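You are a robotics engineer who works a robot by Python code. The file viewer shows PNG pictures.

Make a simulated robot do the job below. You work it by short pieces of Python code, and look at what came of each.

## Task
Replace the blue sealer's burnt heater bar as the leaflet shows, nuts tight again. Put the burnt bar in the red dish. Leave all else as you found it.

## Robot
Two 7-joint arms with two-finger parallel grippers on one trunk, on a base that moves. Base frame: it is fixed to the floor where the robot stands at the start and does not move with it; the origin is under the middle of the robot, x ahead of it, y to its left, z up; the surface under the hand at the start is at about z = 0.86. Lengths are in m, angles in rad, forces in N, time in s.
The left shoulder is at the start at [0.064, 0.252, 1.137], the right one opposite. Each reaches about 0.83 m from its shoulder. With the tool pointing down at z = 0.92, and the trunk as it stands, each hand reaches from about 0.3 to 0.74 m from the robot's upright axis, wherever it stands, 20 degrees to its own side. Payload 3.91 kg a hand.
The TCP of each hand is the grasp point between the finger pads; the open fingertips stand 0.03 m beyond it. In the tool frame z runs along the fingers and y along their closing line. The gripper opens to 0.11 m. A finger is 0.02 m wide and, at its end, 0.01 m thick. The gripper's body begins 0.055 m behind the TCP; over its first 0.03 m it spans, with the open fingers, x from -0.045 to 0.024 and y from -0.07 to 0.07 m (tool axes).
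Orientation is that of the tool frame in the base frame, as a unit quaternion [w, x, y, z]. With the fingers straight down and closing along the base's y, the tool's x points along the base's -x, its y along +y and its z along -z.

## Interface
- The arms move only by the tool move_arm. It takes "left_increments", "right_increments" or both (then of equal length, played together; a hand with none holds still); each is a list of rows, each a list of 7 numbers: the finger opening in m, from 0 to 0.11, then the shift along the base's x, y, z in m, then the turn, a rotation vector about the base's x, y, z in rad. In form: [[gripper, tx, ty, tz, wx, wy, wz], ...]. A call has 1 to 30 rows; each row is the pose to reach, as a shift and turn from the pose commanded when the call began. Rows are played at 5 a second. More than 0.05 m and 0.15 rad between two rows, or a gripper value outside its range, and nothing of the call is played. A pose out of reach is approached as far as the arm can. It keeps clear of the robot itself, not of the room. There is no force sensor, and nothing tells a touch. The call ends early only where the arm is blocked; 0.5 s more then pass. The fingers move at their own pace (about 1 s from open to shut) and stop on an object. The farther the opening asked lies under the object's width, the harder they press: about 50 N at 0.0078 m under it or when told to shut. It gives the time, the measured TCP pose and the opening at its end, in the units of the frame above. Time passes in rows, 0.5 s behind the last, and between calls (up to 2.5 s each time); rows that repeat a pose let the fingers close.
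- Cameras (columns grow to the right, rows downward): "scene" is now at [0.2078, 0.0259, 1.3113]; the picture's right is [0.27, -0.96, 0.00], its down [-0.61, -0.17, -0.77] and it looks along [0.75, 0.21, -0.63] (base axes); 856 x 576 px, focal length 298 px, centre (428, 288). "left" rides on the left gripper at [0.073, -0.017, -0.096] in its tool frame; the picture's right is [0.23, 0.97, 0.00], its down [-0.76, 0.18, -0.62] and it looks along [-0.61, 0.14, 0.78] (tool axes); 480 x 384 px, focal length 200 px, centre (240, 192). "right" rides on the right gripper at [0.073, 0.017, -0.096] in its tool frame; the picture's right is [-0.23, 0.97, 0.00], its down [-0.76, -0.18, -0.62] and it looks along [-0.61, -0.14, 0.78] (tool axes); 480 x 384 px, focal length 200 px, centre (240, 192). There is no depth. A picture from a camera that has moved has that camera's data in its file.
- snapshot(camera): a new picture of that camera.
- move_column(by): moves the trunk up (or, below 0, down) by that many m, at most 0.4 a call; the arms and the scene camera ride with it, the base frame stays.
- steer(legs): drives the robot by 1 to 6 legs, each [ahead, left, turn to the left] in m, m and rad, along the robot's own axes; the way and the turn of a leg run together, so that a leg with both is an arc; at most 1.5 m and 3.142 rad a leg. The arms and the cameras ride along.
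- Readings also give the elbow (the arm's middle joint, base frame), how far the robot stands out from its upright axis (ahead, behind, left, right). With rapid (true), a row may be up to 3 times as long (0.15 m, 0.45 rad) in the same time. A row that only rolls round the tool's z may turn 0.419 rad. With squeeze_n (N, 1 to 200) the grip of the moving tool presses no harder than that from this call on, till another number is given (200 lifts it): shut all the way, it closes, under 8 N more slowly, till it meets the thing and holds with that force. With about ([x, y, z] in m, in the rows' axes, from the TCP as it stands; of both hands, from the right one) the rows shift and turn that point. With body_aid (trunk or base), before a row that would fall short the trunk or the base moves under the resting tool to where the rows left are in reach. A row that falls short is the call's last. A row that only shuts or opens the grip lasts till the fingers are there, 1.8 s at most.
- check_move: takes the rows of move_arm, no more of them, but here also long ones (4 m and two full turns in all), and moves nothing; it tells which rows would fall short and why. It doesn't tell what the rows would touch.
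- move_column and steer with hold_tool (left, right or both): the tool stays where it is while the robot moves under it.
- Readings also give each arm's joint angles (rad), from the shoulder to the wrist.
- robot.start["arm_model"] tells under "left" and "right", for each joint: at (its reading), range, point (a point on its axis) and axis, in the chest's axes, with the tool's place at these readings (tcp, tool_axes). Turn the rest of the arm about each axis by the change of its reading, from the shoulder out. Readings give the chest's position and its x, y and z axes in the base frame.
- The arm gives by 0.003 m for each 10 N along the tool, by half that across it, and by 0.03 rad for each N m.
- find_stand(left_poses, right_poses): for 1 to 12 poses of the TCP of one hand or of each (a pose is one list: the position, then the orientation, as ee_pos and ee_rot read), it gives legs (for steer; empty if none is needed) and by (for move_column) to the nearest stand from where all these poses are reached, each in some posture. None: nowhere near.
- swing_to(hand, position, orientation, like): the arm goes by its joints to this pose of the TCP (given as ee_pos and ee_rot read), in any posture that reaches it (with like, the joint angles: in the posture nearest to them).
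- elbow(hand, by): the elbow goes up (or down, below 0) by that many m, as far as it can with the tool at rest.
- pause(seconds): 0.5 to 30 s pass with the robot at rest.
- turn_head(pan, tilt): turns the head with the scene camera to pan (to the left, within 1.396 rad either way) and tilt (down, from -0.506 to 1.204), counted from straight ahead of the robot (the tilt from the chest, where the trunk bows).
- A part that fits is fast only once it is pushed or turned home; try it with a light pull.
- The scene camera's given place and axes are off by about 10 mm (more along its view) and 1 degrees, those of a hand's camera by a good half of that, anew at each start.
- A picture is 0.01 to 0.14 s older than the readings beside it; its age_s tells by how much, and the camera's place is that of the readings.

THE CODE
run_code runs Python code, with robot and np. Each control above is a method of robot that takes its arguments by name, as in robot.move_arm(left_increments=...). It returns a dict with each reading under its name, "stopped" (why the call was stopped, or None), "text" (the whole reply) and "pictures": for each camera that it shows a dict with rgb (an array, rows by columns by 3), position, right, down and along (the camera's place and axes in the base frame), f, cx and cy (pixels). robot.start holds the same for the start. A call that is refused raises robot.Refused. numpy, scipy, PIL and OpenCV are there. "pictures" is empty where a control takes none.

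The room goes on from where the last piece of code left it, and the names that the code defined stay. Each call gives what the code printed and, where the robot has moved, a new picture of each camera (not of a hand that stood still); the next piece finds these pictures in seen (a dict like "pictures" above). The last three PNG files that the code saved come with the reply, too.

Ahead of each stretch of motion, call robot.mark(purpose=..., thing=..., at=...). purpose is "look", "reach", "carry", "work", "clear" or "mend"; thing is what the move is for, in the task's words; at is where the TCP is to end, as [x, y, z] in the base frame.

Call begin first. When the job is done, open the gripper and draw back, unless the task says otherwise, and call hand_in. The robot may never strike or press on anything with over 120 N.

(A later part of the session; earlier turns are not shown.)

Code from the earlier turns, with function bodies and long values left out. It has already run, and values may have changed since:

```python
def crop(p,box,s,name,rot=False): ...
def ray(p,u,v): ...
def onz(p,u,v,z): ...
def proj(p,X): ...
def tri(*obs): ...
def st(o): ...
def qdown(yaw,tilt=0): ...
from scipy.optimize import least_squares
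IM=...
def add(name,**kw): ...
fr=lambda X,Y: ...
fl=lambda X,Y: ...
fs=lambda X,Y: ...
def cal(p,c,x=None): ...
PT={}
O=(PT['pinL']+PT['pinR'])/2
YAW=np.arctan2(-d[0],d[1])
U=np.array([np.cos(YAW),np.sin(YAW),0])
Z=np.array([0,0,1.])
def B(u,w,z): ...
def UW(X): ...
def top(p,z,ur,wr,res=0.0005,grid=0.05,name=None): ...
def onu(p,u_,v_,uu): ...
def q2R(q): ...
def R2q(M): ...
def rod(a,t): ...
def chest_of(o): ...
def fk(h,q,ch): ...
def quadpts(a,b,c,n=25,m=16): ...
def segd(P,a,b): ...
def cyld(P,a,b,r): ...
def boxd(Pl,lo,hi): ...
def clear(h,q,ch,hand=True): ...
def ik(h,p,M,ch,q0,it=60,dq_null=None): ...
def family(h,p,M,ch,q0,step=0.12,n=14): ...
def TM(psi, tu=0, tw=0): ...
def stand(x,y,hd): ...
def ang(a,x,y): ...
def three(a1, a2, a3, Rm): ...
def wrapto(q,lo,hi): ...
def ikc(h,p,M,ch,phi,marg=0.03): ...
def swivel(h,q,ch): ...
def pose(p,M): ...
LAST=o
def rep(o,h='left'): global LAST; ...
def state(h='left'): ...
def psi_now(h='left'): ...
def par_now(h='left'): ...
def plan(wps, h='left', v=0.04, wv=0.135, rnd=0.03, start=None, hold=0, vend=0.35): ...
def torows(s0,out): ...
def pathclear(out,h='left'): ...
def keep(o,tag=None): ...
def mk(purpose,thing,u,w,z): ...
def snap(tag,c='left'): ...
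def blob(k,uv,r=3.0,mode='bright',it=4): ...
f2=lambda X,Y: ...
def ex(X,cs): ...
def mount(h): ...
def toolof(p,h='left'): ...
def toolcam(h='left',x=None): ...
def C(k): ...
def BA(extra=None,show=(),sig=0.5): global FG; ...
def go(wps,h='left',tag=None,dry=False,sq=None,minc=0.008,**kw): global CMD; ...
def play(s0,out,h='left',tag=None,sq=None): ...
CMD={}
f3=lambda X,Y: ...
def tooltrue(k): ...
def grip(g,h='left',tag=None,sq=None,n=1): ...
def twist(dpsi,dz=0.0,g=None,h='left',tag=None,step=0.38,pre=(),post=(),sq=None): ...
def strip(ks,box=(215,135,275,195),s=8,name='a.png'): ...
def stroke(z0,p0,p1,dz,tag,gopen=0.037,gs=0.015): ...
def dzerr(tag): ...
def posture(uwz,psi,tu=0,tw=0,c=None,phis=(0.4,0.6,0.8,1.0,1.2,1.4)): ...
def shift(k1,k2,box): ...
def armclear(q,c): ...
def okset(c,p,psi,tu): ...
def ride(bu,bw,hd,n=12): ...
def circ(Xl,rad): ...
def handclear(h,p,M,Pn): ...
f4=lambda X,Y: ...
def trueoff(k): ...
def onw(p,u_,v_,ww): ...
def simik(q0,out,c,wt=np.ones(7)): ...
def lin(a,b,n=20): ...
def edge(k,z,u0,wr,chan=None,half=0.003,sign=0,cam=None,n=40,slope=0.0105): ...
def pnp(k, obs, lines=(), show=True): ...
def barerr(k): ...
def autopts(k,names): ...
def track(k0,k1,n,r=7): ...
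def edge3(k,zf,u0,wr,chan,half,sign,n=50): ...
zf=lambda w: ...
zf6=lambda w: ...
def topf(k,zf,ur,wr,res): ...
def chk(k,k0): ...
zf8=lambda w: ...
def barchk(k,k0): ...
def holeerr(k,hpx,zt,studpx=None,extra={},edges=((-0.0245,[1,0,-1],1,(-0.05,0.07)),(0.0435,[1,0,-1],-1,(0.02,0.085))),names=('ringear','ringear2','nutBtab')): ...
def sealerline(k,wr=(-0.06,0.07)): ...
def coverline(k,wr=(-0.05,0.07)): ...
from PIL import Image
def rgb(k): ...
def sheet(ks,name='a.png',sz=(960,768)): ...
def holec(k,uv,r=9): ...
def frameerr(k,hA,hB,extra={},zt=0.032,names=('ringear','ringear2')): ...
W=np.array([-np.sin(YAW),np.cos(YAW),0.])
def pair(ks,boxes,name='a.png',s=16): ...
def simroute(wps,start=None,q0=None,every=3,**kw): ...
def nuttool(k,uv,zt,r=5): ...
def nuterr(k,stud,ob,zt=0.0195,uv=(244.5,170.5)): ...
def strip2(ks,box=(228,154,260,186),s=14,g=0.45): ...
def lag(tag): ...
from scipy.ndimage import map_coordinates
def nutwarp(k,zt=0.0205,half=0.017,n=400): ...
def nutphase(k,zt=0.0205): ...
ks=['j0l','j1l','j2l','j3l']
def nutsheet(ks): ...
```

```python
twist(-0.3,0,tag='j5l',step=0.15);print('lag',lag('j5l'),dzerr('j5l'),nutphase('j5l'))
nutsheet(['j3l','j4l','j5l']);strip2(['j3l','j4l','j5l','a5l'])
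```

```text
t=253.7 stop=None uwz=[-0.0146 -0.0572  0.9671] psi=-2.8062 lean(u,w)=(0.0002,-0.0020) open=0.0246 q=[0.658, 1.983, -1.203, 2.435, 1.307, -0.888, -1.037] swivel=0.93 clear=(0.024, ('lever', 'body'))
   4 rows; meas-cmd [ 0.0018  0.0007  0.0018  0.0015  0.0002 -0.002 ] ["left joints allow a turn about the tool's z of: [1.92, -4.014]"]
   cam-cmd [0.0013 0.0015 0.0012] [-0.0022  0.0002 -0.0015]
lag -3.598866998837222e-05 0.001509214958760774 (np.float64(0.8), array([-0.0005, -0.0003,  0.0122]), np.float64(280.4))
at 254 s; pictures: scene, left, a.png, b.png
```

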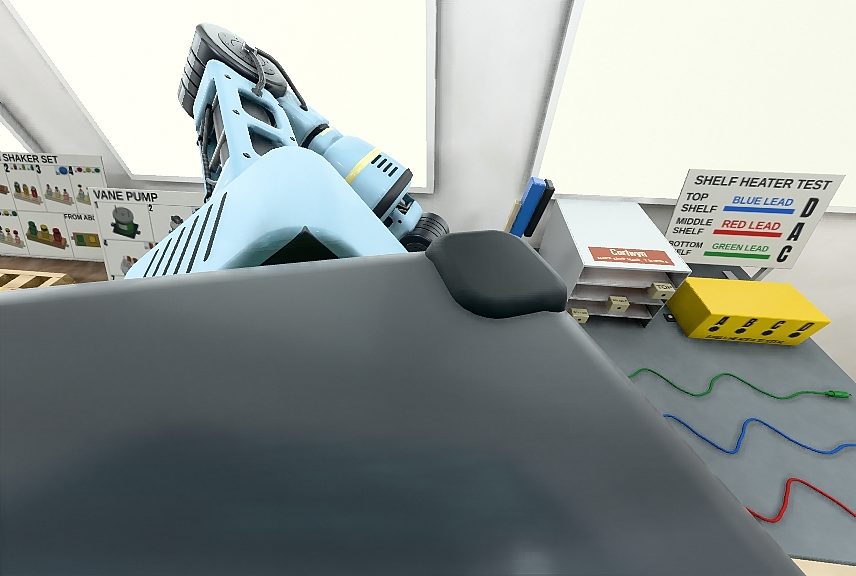

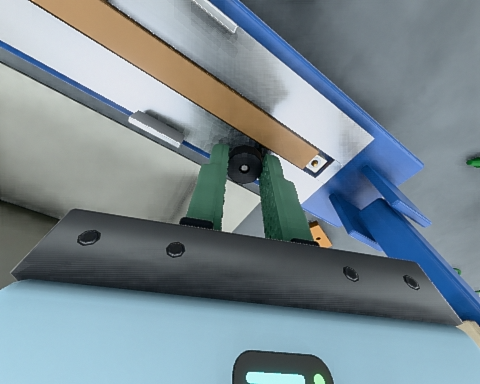

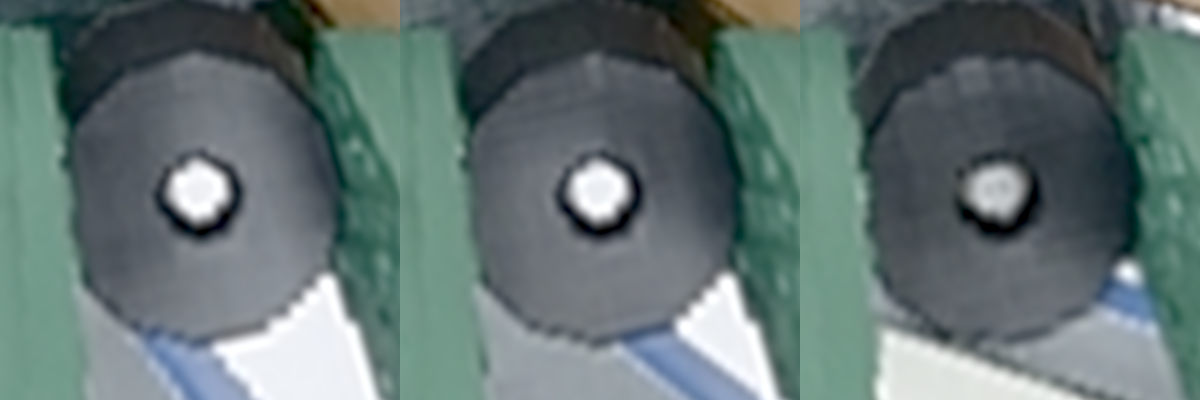

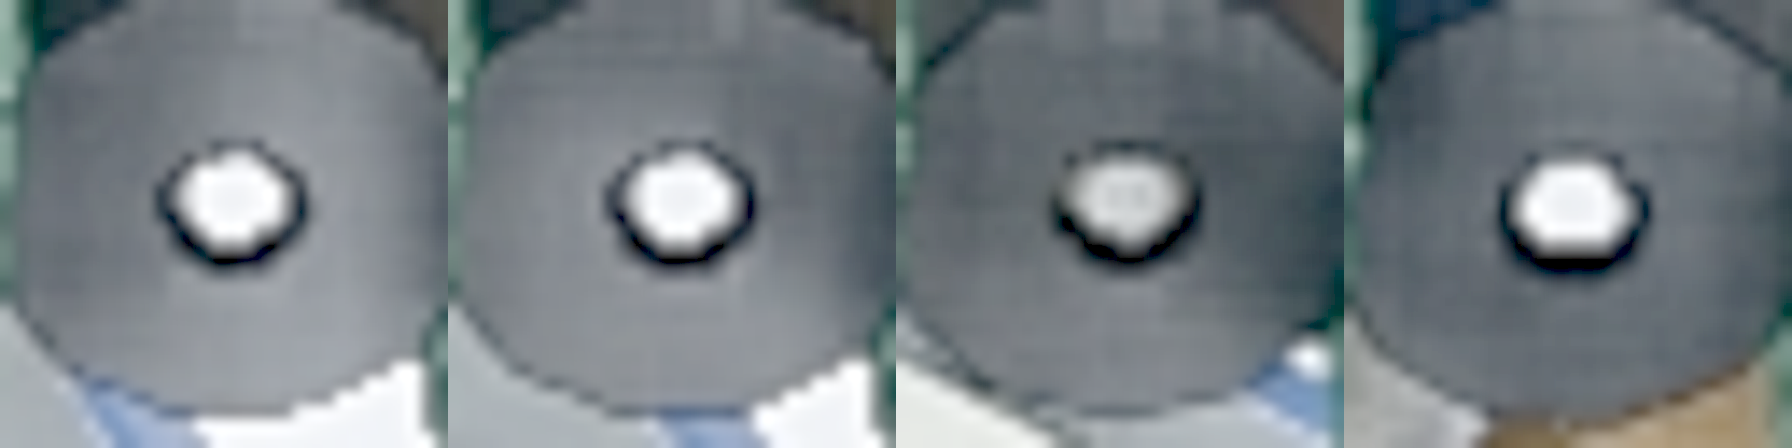

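```python
twist(-0.34,0,tag='j6l',step=0.15);print('lag',lag('j6l'),dzerr('j6l'),nutphase('j6l'))
def wphase(k):
    t,Mt=toolof(IM[k][1]);ps=np.arctan2(-Mt[1,0],-Mt[0,0])-YAW;p=nutphase(k);return round((p[0]-np.degrees(ps))%30,1),p[2]
for k in ['b3l','j3l','j4l','j5l','j6l']: print(k,wphase(k))
nutsheet(['j4l','j5l','j6l']);strip2(['j4l','j5l','j6l','b3l'])
```

```text
t=256.8 stop=None uwz=[-0.0158 -0.0576  0.9674] psi=3.1323 lean(u,w)=(-0.0040,0.0003) open=0.023 q=[0.62, 1.97, -1.18, 2.421, 1.314, -0.888, -1.381] swivel=0.94 clear=(0.024, ('lever', 'body'))
   4 rows; meas-cmd [ 0.0006  0.0003  0.0021 -0.0032 -0.004   0.0003] ["left joints allow a turn about the tool's z of: [3.491, -4.363]"]
   cam-cmd [0.0013 0.0003 0.0037] [-0.0029  0.0056 -0.0044]
lag -0.0038305932090955236 0.0028855812886187104 (np.float64(12.5), array([ 0.0006, -0.0002,  0.0119]), np.float64(86.6))
b3l (np.float64(18.5), np.float64(227.6))
j3l (np.float64(22.7), np.float64(147.0))
j4l (np.float64(7.0), np.float64(55.5))
j5l (np.float64(11.8), np.float64(280.4))
j6l (np.float64(13.1), np.float64(86.6))
at 257 s; pictures: scene, left, a.png, b.png
```

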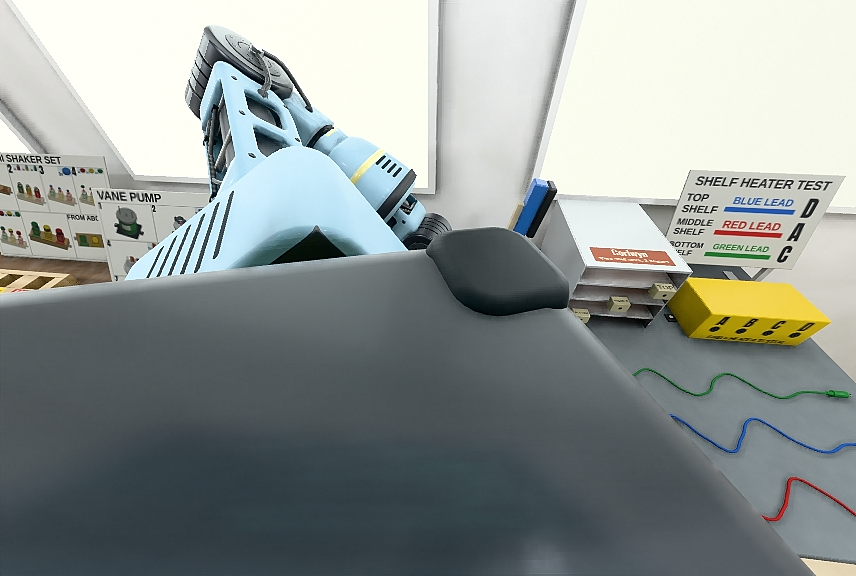

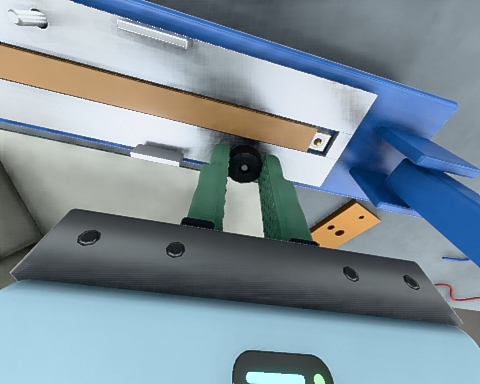

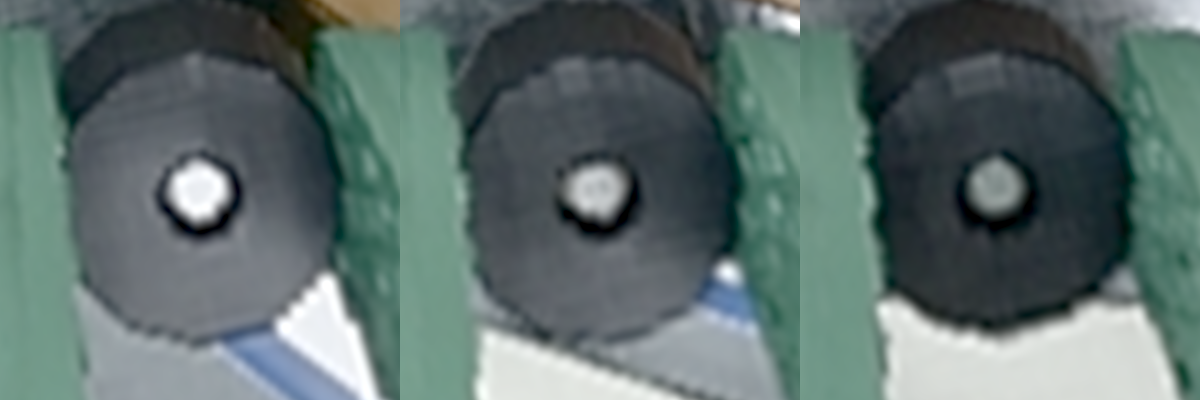

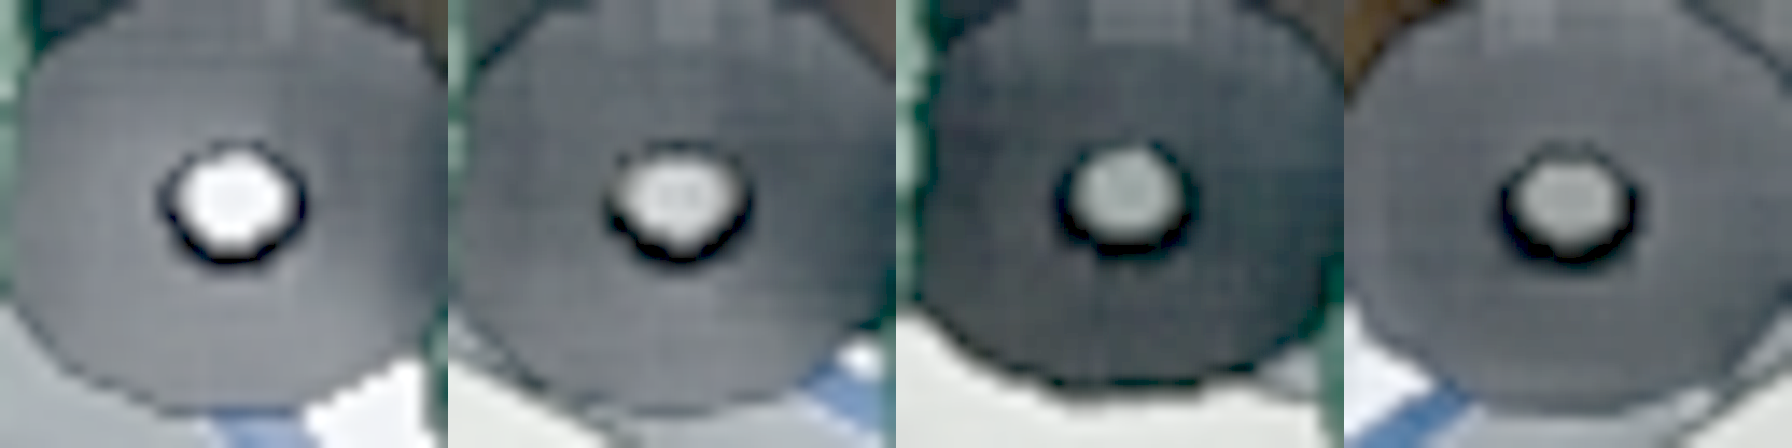

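```python
def worldwarp(k,cen,z,half=0.017,n=400):
    cam=C(k);us=np.linspace(half,-half,n)+cen[0];ws=np.linspace(half,-half,n)+cen[1];Uu,Ww=np.meshgrid(us,ws,indexing='ij')
    P=O+Uu.ravel()[:,None]*U+Ww.ravel()[:,None]*W+z*Z;d=P-cam['position'];zz=d@cam['along']
    u=cam['cx']+cam['f']*(d@cam['right'])/zz;v=cam['cy']+cam['f']*(d@cam['down'])/zz
    im=rgb(k).astype(float);o=np.stack([map_coordinates(im[...,c],[v-.5,u-.5],order=3) for c in range(3)],1).reshape(n,n,3)
    return (255*(np.clip(o,0,255)/255)**0.6).astype(np.uint8)
Image.fromarray(np.hstack([worldwarp(k,(-0.0158,-0.0573),0.9455) for k in ['b2l','b3l','j5l','j6l']])).save('a.png')
print(CMD['left'])
# nut A position from pictures
for k in ['h1l','h2l']:
    h=blob(k,(103.5,31.5),13,'dark');print(k,h,UW(onz(C(k),*h,0.8734)) if True else '')
```

```text
[-0.0164 -0.0579  0.9653 -3.1476  0.      0.      0.015 ]
h1l (np.float64(103.44), np.float64(32.51)) [0.06   0.2247 0.8734]
h2l (np.float64(103.71), np.float64(31.81)) [0.0601 0.2251 0.8734]
at 257 s; pictures: a.png
```

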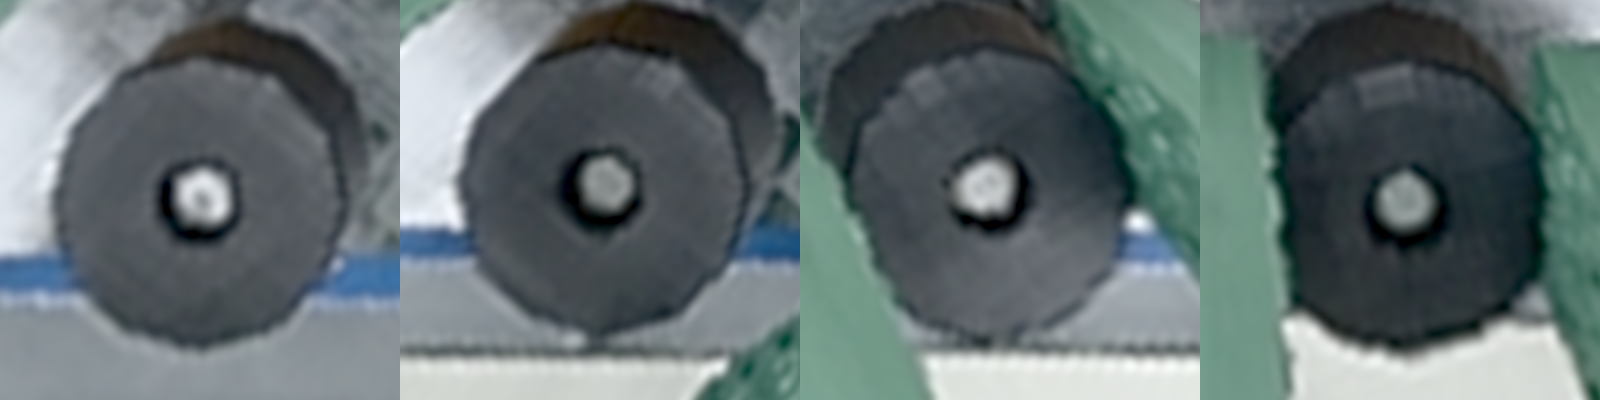

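```python
for ps in [-1.562,-1.038,-0.514,0.009,0.533,1.056,1.58]:
    print(ps)
    x,q=simroute([[None,None,0.999,None,None,None,0.04],[0.035,0.09,1.0,(-3.15+ps)/2+0.4*(ps+3.15)/2],[0.06,0.2255,0.99,ps],[None,None,0.8925]],wv=0.145)
    print('    at nut',clear('left',q,chest_of(LAST)))
    x,q=simroute([[None,None,0.94],[0.058,0.20,0.999,ps+0.2*(1.6-ps)],[0.0353,0.0624,0.999,1.6],[None,None,0.992]],x,q,wv=0.145)
```

```text
-1.562
16 rows; worst (0.02, ('vane', 'cam')) [ 0.06   0.226  0.893 -1.562] end q [ 0.99  2.19 -2.12  1.86  1.9  -0.4  -1.1 ] swivel 0.42 q7 range [-1.4  -1.06]
    at nut (0.02, ('vane', 'cam'))
25 rows; worst (0.029, ('vane', 'cam')) [ 0.06   0.226  0.912 -1.562] end q [-0.07  2.42 -1.24  2.29  2.86 -0.11  1.7 ] swivel 0.03 q7 range [-1.12  1.7 ]
-1.038
19 rows; worst (0.024, ('lever', 'body')) [-0.016 -0.058  0.985 -3.145] end q [ 0.97  2.19 -2.12  1.86  1.91 -0.39 -0.59] swivel 0.41 q7 range [-1.4  -0.59]
    at nut (0.036, ('vane', 'body'))
21 rows; worst (0.032, ('vane', 'body')) [ 0.06   0.226  0.912 -1.038] end q [-0.07  2.42 -1.24  2.29  2.86 -0.11  1.7 ] swivel 0.03 q7 range [-0.6  1.7]
-0.514
23 rows; worst (0.016, ('vane', 'body')) [ 0.06   0.226  0.906 -0.514] end q [ 0.95  2.18 -2.11  1.86  1.93 -0.38 -0.08] swivel 0.39 q7 range [-1.4  -0.08]
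    at nut (0.016, ('vane', 'body'))
18 rows; worst (0.016, ('vane', 'body')) [ 0.06   0.226  0.911 -0.514] end q [-0.06  2.41 -1.24  2.29  2.75 -0.11  1.81] swivel 0.04 q7 range [-0.09  1.81]
0.009
26 rows; worst (0.019, ('vane', 'body')) [0.06  0.226 0.933 0.009] end q [ 0.93  2.18 -2.11  1.86  1.95 -0.37  0.43] swivel 0.38 q7 range [-1.4   0.43]
    at nut (0.019, ('vane', 'body'))
14 rows; worst (0.019, ('vane', 'body')) [0.06  0.226 0.912 0.009] end q [-0.02  2.4  -1.25  2.29  2.51 -0.13  2.04] swivel 0.08 q7 range [0.42 2.04]
0.533
30 rows; worst (0.021, ('vane', 'body')) [0.06  0.226 0.892 0.533] end q [ 0.92  2.17 -2.1   1.86  1.97 -0.36  0.94] swivel 0.36 q7 range [-1.4   0.94]
    at nut (0.021, ('vane', 'body'))
11 rows; worst (0.028, ('vane', 'body')) [0.06  0.226 0.911 0.533] end q [ 0.04  2.39 -1.26  2.29  2.26 -0.16  2.28] swivel 0.13 q7 range [0.93 2.28]
1.056
33 rows; worst (0.024, ('lever', 'body')) [-0.016 -0.058  0.985 -3.141] end q [ 0.9   2.17 -2.1   1.86  1.99 -0.35  1.45] swivel 0.35 q7 range [-1.4   1.45]
    at nut (0.033, ('vane', 'body'))
8 rows; worst (0.036, ('vane', 'body')) [0.06  0.226 0.912 1.056] end q [ 0.14  2.37 -1.29  2.29  2.   -0.24  2.51] swivel 0.22 q7 range [1.44 2.51]
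1.58
37 rows; worst (0.024, ('lever', 'body')) [-0.016 -0.058  0.985 -3.141] end q [ 0.88  2.16 -2.09  1.86  2.02 -0.34  1.96] swivel 0.34 q7 range [-1.4   1.96]
    at nut (0.041, ('vane', 'body'))
8 rows; worst (0.041, ('vane', 'body')) [0.06  0.226 0.912 1.58 ] end q [ 0.32  2.33 -1.35  2.29  1.8  -0.37  2.66] swivel 0.37 q7 range [1.95 2.66]
at 257 s; pictures: none, as the robot has not moved
```

```python
wps=[[None,None,1.0,-2.75,None,None,0.04],[0.015,0.04,1.003,-1.2],[0.048,0.18,1.0,0.55],[0.0597,0.2252,0.97,1.25],[None,None,0.918,1.58]]
x,q=simroute(wps,wv=0.145)
mk('clear','nut',-0.0164,-0.0579,1.0)
grip(0.038)
s0,out=plan(wps,start=CMD['left'],wv=0.145);print(len(out),pathclear(out))
n1=6
play(s0,out[:n1],tag='j7l')
mk('reach','second nut',0.06,0.2252,0.8925)
play(CMD['left'].copy(),out[n1:],tag='k1l')
sheet(['j7l','k1l'])
```

```text
35 rows; worst (0.025, ('lever', 'body')) [-0.016 -0.058  0.971 -3.077] end q [ 0.74  2.2  -2.    1.9   2.2  -0.32  1.82] swivel 0.28 q7 range [-1.31  1.82]
t=257.8 stop=None uwz=[-0.0169 -0.0569  0.9662] psi=3.1323 lean(u,w)=(-0.0038,0.0023) open=0.0381 q=[0.618, 1.967, -1.183, 2.421, 1.309, -0.887, -1.377] swivel=0.93 clear=(0.025, ('lever', 'body'))
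   1 rows; meas-cmd [-0.0005  0.001   0.0009 -0.0032 -0.0038  0.0023] ["left joints allow a turn about the tool's z of: [3.491, -4.363]"]
35 (0.025, 'lever', 'body', array([-0.016, -0.058,  0.971, -3.077]))
t=259.5 stop=None uwz=[-0.0091 -0.034   1.0012] psi=-2.3757 lean(u,w)=(0.0018,-0.0057) open=0.0389 q=[0.724, 2.128, -1.232, 2.457, 1.449, -0.873, -0.766] swivel=0.91 clear=(0.052, ('lever', 'body'))
   6 rows; meas-cmd [-0.0004 -0.0001  0.0006 -0.0036  0.0018 -0.0057] ["left joints allow a turn about the tool's z of: [2.269, -3.665]"]
   cam-cmd [-0.0003  0.0008 -0.0005] [-0.0063 -0.0012 -0.0029]
t=265.8 stop=None uwz=[0.0599 0.2263 0.9183] psi=1.5784 lean(u,w)=(-0.0028,0.0002) open=0.0389 q=[0.759, 2.208, -2.005, 1.899, 2.18, -0.328, 1.827] swivel=0.29 clear=(0.041, ('vane', 'body'))
   29 rows; meas-cmd [ 0.0002  0.0011  0.0003 -0.0016 -0.0028  0.0002] ["left joints allow a turn about the tool's z of: [5.061, -1.745]"]
   cam-cmd [ 0.0005  0.0022 -0.0005] [ 0.002   0.0022 -0.0003]
at 266 s; pictures: scene, left, a.png
```

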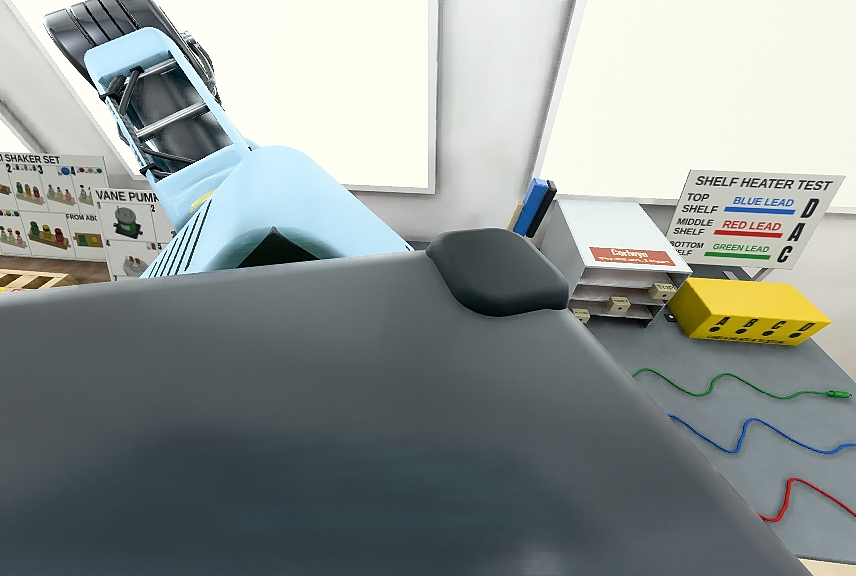

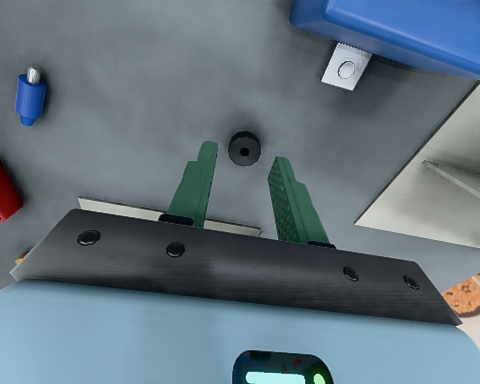

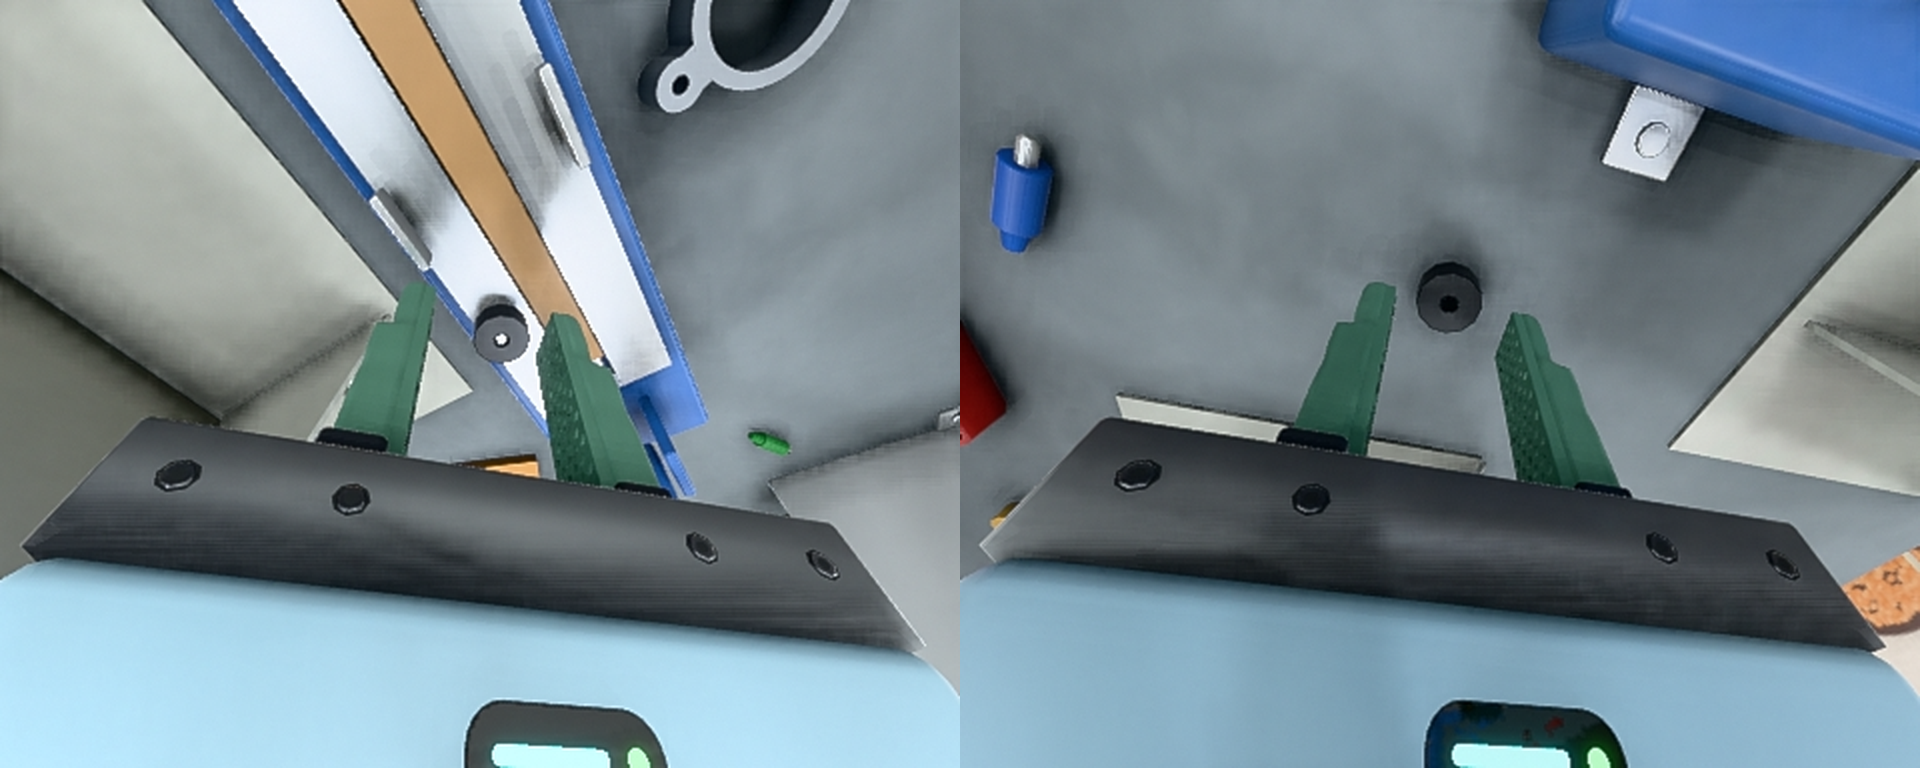

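```python
h,hl=nuttool('k1l',(244.5,152),0.9180-0.8734,7);print(h,hl)
Mt=TM(1.58,-0.002,0.002);d=Mt@hl;dd=np.array([d@U,d@W]);print(dd)
x,q=simroute([[0.06,0.2252,0.8926]])
x,q=simroute([[None,None,0.997],[0.0353,0.0624,0.997,1.6],[None,None,0.968]],x,q)
for i in range(3):
    x,q=simroute([[None,None,None,-4.1]],x,q)
    x,q=simroute([[None,None,None,1.66]],x,q)
```

```text
[244.66 152.11] [0.0006 0.0002 0.0446]
[-0.0003 -0.0005]
2 rows; worst (0.042, ('vane', 'body')) [0.06  0.225 0.903 1.58 ] end q [ 0.78  2.13 -2.06  1.86  2.18 -0.27  1.84] swivel 0.24 q7 range [1.84 1.84]
9 rows; worst (0.042, ('vane', 'body')) [0.06  0.225 0.911 1.58 ] end q [-0.04  2.33 -1.24  2.27  2.09 -0.09  2.45] swivel 0.08 q7 range [1.8  2.45]
44 rows; worst (0.065, ('leaf', 'cam')) [ 0.035  0.062  0.968 -0.075] end q [ 0.45  2.25 -1.43  2.27  1.59 -0.44 -2.88] swivel 0.46 q7 range [-2.88  2.42]
45 rows; worst (0.065, ('leaf', 'cam')) [ 0.035  0.062  0.968 -0.329] end q [-0.03  2.32 -1.24  2.27  2.04 -0.09  2.55] swivel 0.09 q7 range [-2.82  2.55]
45 rows; worst (0.065, ('leaf', 'cam')) [ 0.035  0.062  0.968 -0.126] end q [ 0.46  2.25 -1.43  2.27  1.59 -0.44 -2.88] swivel 0.46 q7 range [-2.88  2.52]
45 rows; worst (0.065, ('leaf', 'cam')) [ 0.035  0.062  0.968 -0.329] end q [-0.01  2.32 -1.25  2.27  1.97 -0.11  2.62] swivel 0.11 q7 range [-2.82  2.62]
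45 rows; worst (0.065, ('leaf', 'cam')) [ 0.035  0.062  0.968 -0.126] end q [ 0.46  2.25 -1.43  2.27  1.59 -0.44 -2.88] swivel 0.46 q7 range [-2.88  2.58]
45 rows; worst (0.065, ('leaf', 'cam')) [ 0.035  0.062  0.968 -0.329] end q [ 0.01  2.31 -1.26  2.27  1.91 -0.13  2.68] swivel 0.13 q7 range [-2.82  2.68]
at 266 s; pictures: none, as the robot has not moved
```

```python
x0,q0=simroute([[0.06,0.2252,0.8926]])
for p0 in [1.14,0.61]:
    x,q=simroute([[None,None,0.997],[0.0353,0.0624,0.997,p0],[None,None,0.968]],x0,q0)
    for i in range(2):
        x,q=simroute([[None,None,None,-4.1]],x,q)
        x,q=simroute([[None,None,None,p0]],x,q)
print(LAST['left_elbow'])
```

```text
2 rows; worst (0.042, ('vane', 'body')) [0.06  0.225 0.903 1.58 ] end q [ 0.78  2.13 -2.06  1.86  2.18 -0.27  1.84] swivel 0.24 q7 range [1.84 1.84]
9 rows; worst (0.042, ('vane', 'body')) [0.06  0.225 0.911 1.58 ] end q [ 0.1   2.3  -1.29  2.27  1.77 -0.19  2.27] swivel 0.19 q7 range [1.79 2.27]
41 rows; worst (0.065, ('leaf', 'cam')) [ 0.035  0.062  0.968 -0.119] end q [ 0.46  2.25 -1.43  2.27  1.59 -0.44 -2.88] swivel 0.46 q7 range [-2.88  2.21]
41 rows; worst (0.065, ('leaf', 'cam')) [ 0.035  0.062  0.968 -0.322] end q [ 0.13  2.29 -1.3   2.27  1.75 -0.21  2.29] swivel 0.22 q7 range [-2.82  2.29]
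41 rows; worst (0.065, ('leaf', 'cam')) [ 0.035  0.062  0.968 -0.119] end q [ 0.46  2.25 -1.43  2.27  1.59 -0.44 -2.88] swivel 0.47 q7 range [-2.88  2.23]
41 rows; worst (0.065, ('leaf', 'cam')) [ 0.035  0.062  0.968 -0.322] end q [ 0.15  2.29 -1.31  2.27  1.73 -0.23  2.3 ] swivel 0.23 q7 range [-2.82  2.3 ]
12 rows; worst (0.042, ('vane', 'body')) [0.06  0.225 0.911 1.58 ] end q [ 0.4   2.25 -1.41  2.27  1.61 -0.4   1.83] swivel 0.42 q7 range [1.7  1.83]
37 rows; worst (0.065, ('leaf', 'cam')) [ 0.035  0.062  0.968 -0.119] end q [ 0.49  2.24 -1.45  2.27  1.58 -0.46 -2.88] swivel 0.49 q7 range [-2.88  1.76]
37 rows; worst (0.065, ('leaf', 'cam')) [ 0.035  0.062  0.968 -0.322] end q [ 0.4   2.25 -1.41  2.27  1.61 -0.4   1.83] swivel 0.42 q7 range [-2.81  1.83]
37 rows; worst (0.065, ('leaf', 'cam')) [ 0.035  0.062  0.968 -0.119] end q [ 0.49  2.24 -1.45  2.27  1.58 -0.46 -2.88] swivel 0.49 q7 range [-2.88  1.76]
37 rows; worst (0.065, ('leaf', 'cam')) [ 0.035  0.062  0.968 -0.322] end q [ 0.4   2.25 -1.41  2.27  1.61 -0.4   1.83] swivel 0.42 q7 range [-2.81  1.83]
[0.5624, 0.3939, 1.3924]
at 266 s; pictures: none, as the robot has not moved
```

```python
s0,out=plan([[0.0595,0.2248,0.8927,1.58,0.001,-0.001,0.038]],start=CMD['left'],v=0.02)
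x=out[-1].copy();x[6]=0.015
play(s0,list(out)+[out[-1],x],tag='k2l')
print(nuttool('k2l',(244.5,170.5),0.0195,8),nutphase('k2l'))
strip(['k2l','a14l'])
```

```text
t=267.3 stop=None uwz=[0.0588 0.2255 0.8942] psi=1.5784 lean(u,w)=(0.0056,-0.0004) open=0.0241 q=[0.771, 2.135, -2.056, 1.868, 2.176, -0.264, 1.843] swivel=0.24 clear=(0.042, ('vane', 'body'))
   5 rows; meas-cmd [-0.0007  0.0007  0.0015 -0.0016  0.0046  0.0006] ["left joints allow a turn about the tool's z of: [5.061, -1.745]"]
   cam-cmd [0.0008 0.0013 0.0012] [ 0.0029 -0.0038 -0.0032]
(array([244.34, 170.57]), array([-0.0004, -0.0001,  0.0195])) (np.float64(7.1), array([-0.0015,  0.0002,  0.0123]), np.float64(41.4))
at 267 s; pictures: scene, left, a.png
```

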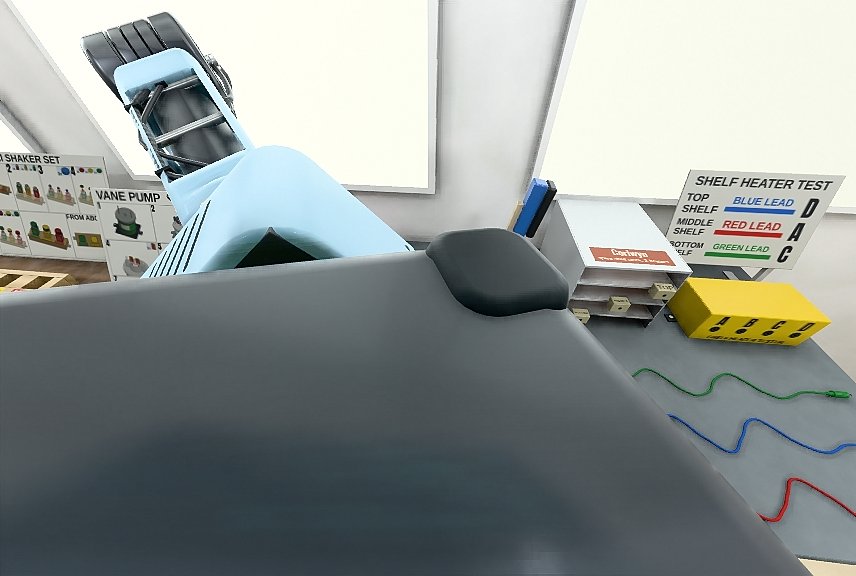

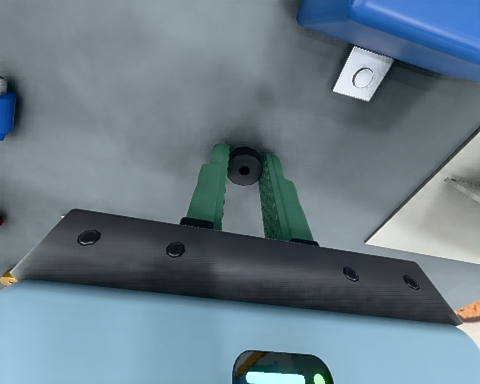

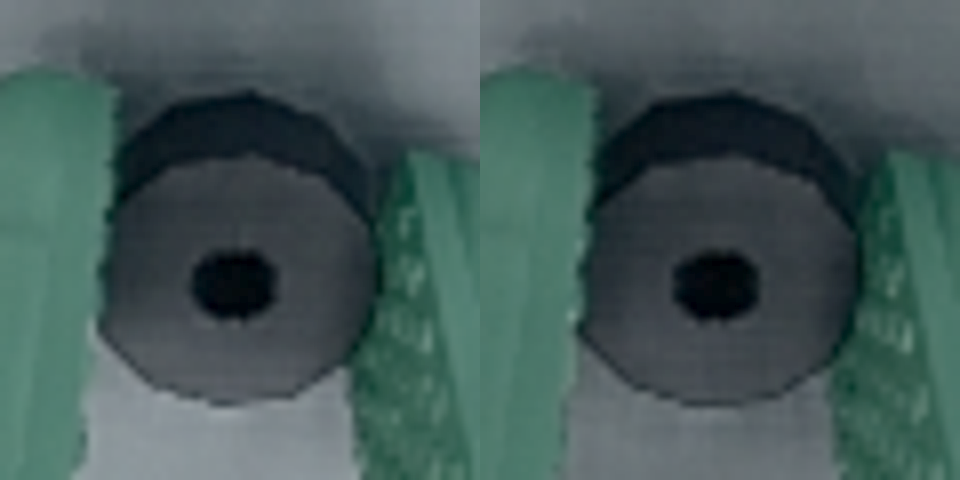

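```python
mk('carry','second nut',0.0353,0.0624,0.969)
wps=[[None,None,1.0],[0.0349,0.0616,1.0,1.58,0,0],[None,None,0.991]]
go(wps,tag='k3l')
print(nuttool('k3l',(244.5,170.5),0.0195,8))
sheet(['k3l','a12l'],'b.png')
strip(['k3l','a12l'],box=(215,120,275,195),s=12)
```

```text
t=269.5 stop=None uwz=[0.0363 0.0615 0.9912] psi=1.5756 lean(u,w)=(-0.0013,0.0015) open=0.0241 q=[0.091, 2.381, -1.278, 2.293, 2.108, -0.197, 2.391] swivel=0.17 clear=(0.095, ('leaf', 'body'))
   9 rows; meas-cmd [ 0.0014 -0.0001  0.0002 -0.0044 -0.0013  0.0015] ["left joints allow a turn about the tool's z of: [5.585, -1.222]"]
   cam-cmd [ 0.0012  0.0017 -0.0001] [ 0.0036  0.002  -0.0019]
(array([244.42, 170.63]), array([-0.0005, -0.    ,  0.0195]))
at 269 s; pictures: scene, left, b.png, a.png
```

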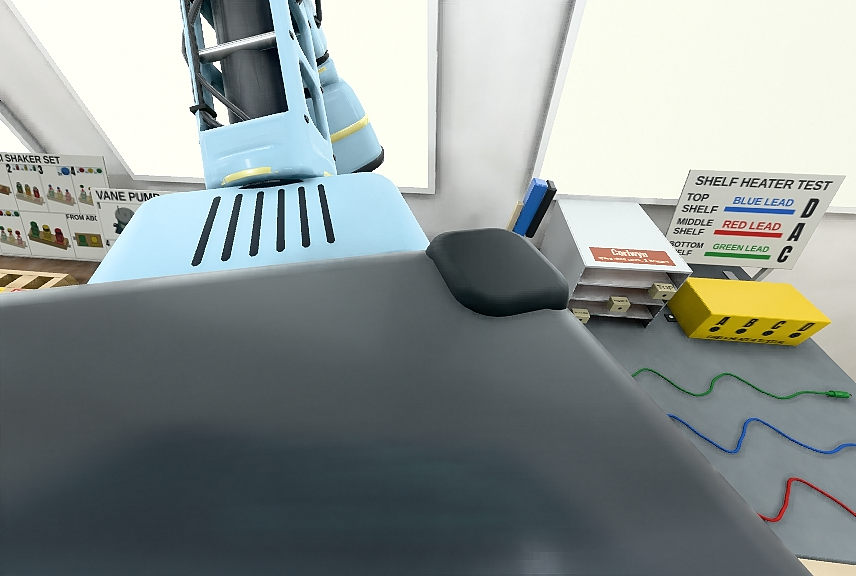

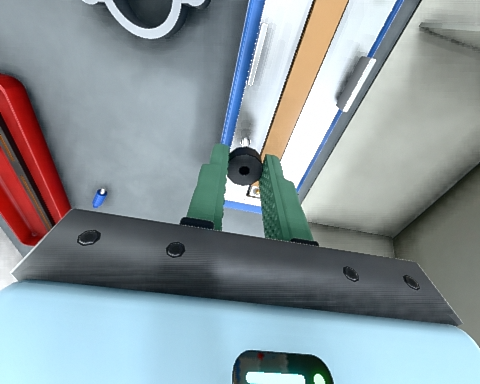

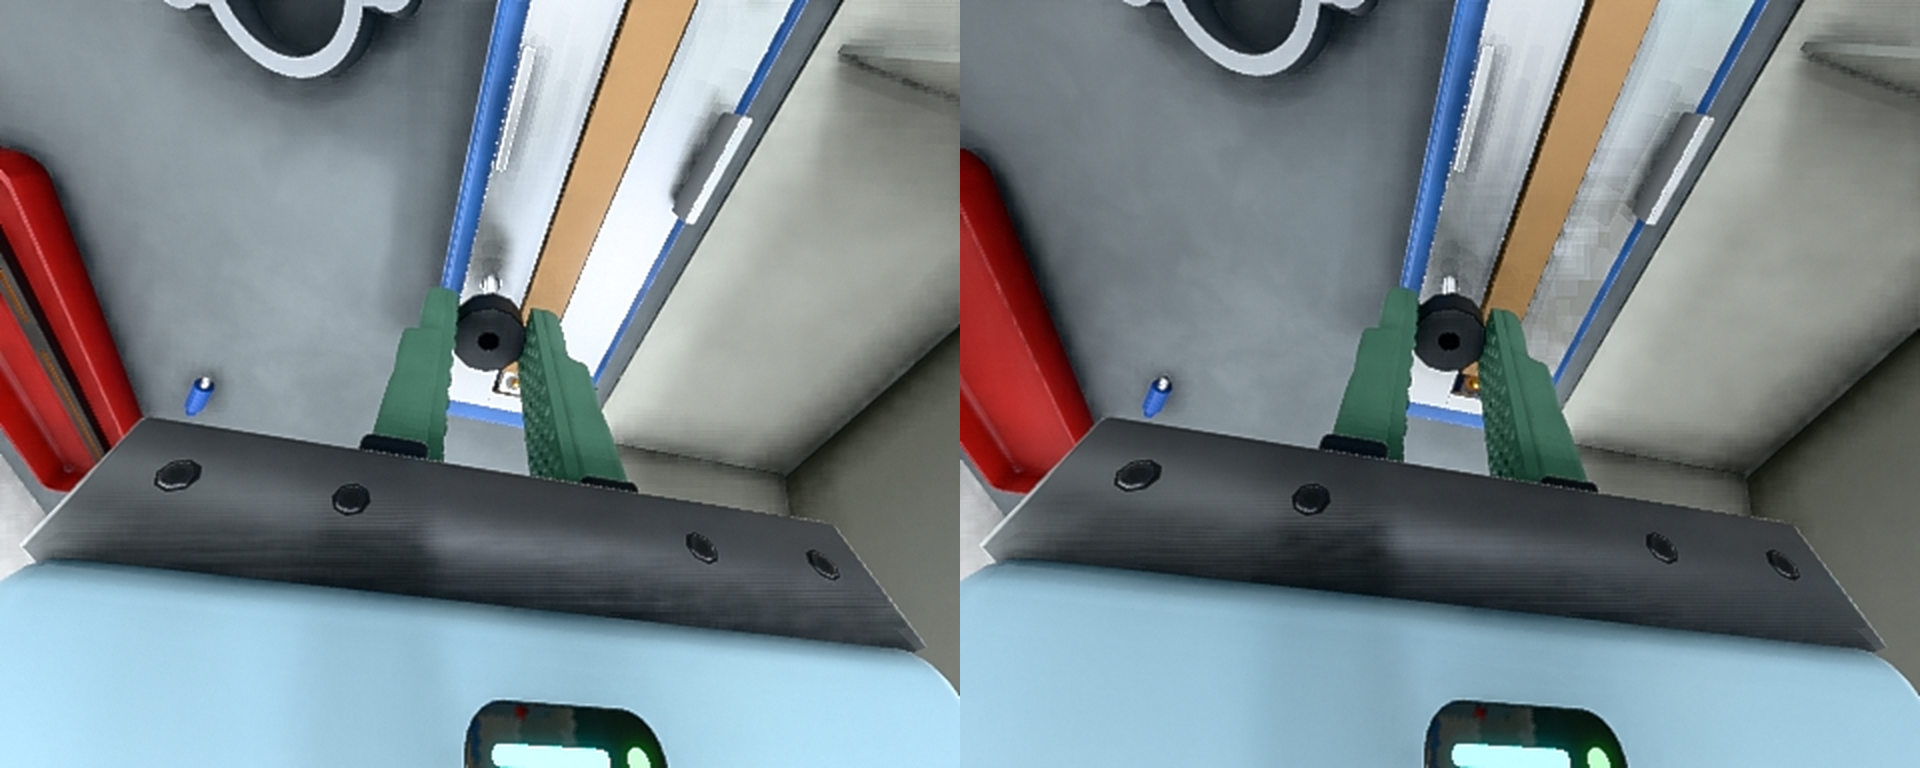

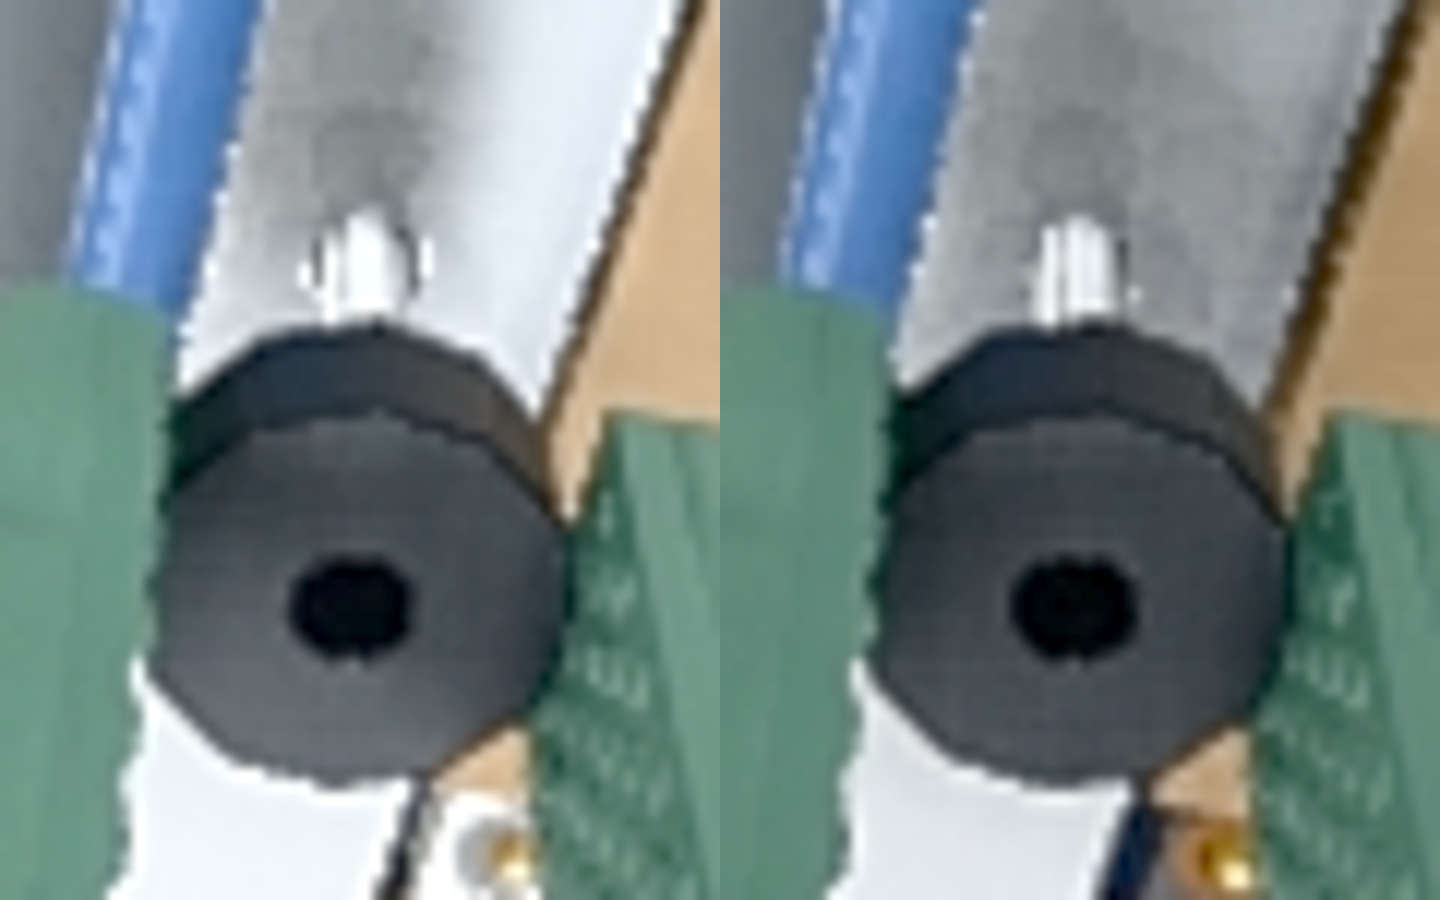

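```python
def toolpt(px,zt):
    o_,d_=ray(toolcam(),*px);return o_+d_*(zt-o_[2])/d_[2]
print('B ref',toolpt((244.4,142.08),0.9934-0.9304))
print('A now',toolpt((245.2,142.2),0.9911-0.9304),'A ref',toolpt((244.55,142.4),0.9907-0.9304))
for k in ['k3l','a12l','a11l','a10l']:
    p=proj(C(k),PT['pinL']);print(k,'pin proj',p,blob(k,p,2.5,'yellow'));t,Mt=toolof(IM[k][1]);print(UW(t),Mt[:,2]@U,Mt[:,2]@W)
    S=PT['studA'].copy();S[2]=0.9304;print('   stud base px',proj(C(k),S),nuttool(k,(244.5,170.5),0.0195,8))
print(robot.check_move(left_increments=torows(CMD['left'],[np.r_[0.0349,0.0616,0.968,ps,0,0,0.015] for ps in np.linspace(1.58,-4.1,15)]))['text'])
```

```text
B ref [0.0005 0.0002 0.063 ]
A now [0.0015 0.0006 0.0607] A ref [0.0014 0.0001 0.0603]
k3l pin proj [257.5978 192.3222] (np.float64(258.32), np.float64(195.07))
[0.0361 0.0633 0.9909] -0.0014827966957400164 0.003851198708686064
   stud base px [245.1557 142.7314] (array([244.42, 170.63]), array([-0.0005, -0.    ,  0.0195]))
a12l pin proj [257.1651 192.4993] (np.float64(258.02), np.float64(193.04))
[0.0356 0.063  0.9907] -0.001715023677401403 0.004192539059165114
   stud base px [244.5397 142.9596] (array([244.55, 170.72]), array([-0.0005,  0.0001,  0.0195]))
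a11l pin proj [259.9781 206.0619] (np.float64(259.44), np.float64(207.59))
[0.0371 0.0635 0.9711] -0.0006836869583069233 0.004456317504968335
   stud base px [246.8749 154.0879] (array([244.55, 170.82]), array([-0.0006,  0.0001,  0.0195]))
a10l pin proj [258.2805 209.2691] (np.float64(259.79), np.float64(210.55))
[0.0356 0.0626 0.9675] -0.0019650394584472958 0.004533985033341776
   stud base px [244.7643 157.0516] (array([244.61, 171.6 ]), array([-0.0012,  0.0003,  0.0195]))
every row is in reach
at 269 s; pictures: scene
```

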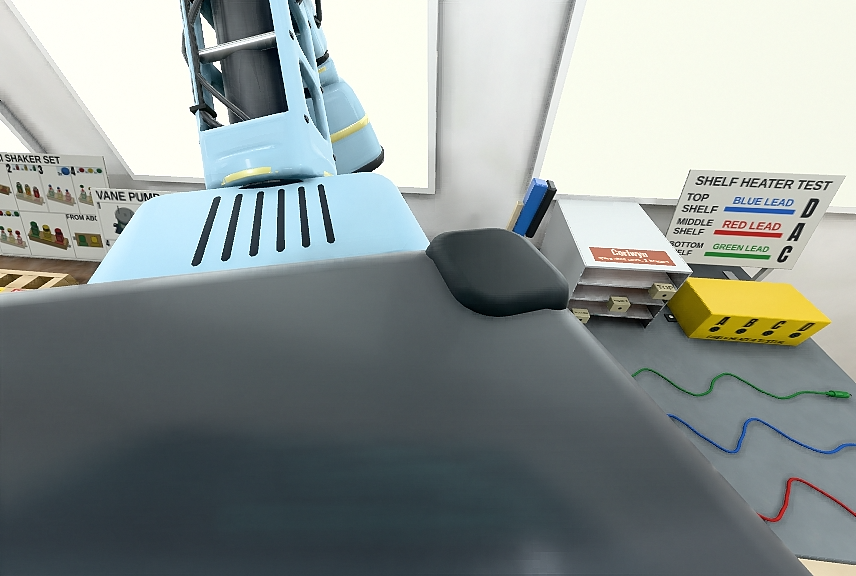

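```python
go([[0.0343,0.0603,0.985],[None,None,0.9672]],tag='k4l',v=0.008,rnd=0.001)
print(dzerr('k4l'),nuttool('k4l',(244.5,170.5),0.0195,8))
strip(['k4l','a10l','a11l','i4l']);strip2(['k4l','a10l','a11l','i4l'])
```

```text
t=270.7 stop=None uwz=[0.0326 0.0606 0.9688] psi=1.5784 lean(u,w)=(0.0017,0.0041) open=0.0241 q=[-0.056, 2.335, -1.225, 2.278, 2.084, -0.087, 2.447] swivel=0.07 clear=(0.103, ('leaf', 'body'))
   5 rows; meas-cmd [-0.0017  0.0003  0.0016 -0.0016  0.0017  0.0041] ["left joints allow a turn about the tool's z of: [5.76, -1.222]"]
   cam-cmd [0.0002 0.0028 0.0009] [ 0.0043 -0.0003 -0.001 ]
0.0012449404350254323 (array([244.42, 170.94]), array([-0.0007,  0.    ,  0.0195]))
at 271 s; pictures: scene, left, a.png, b.png
```

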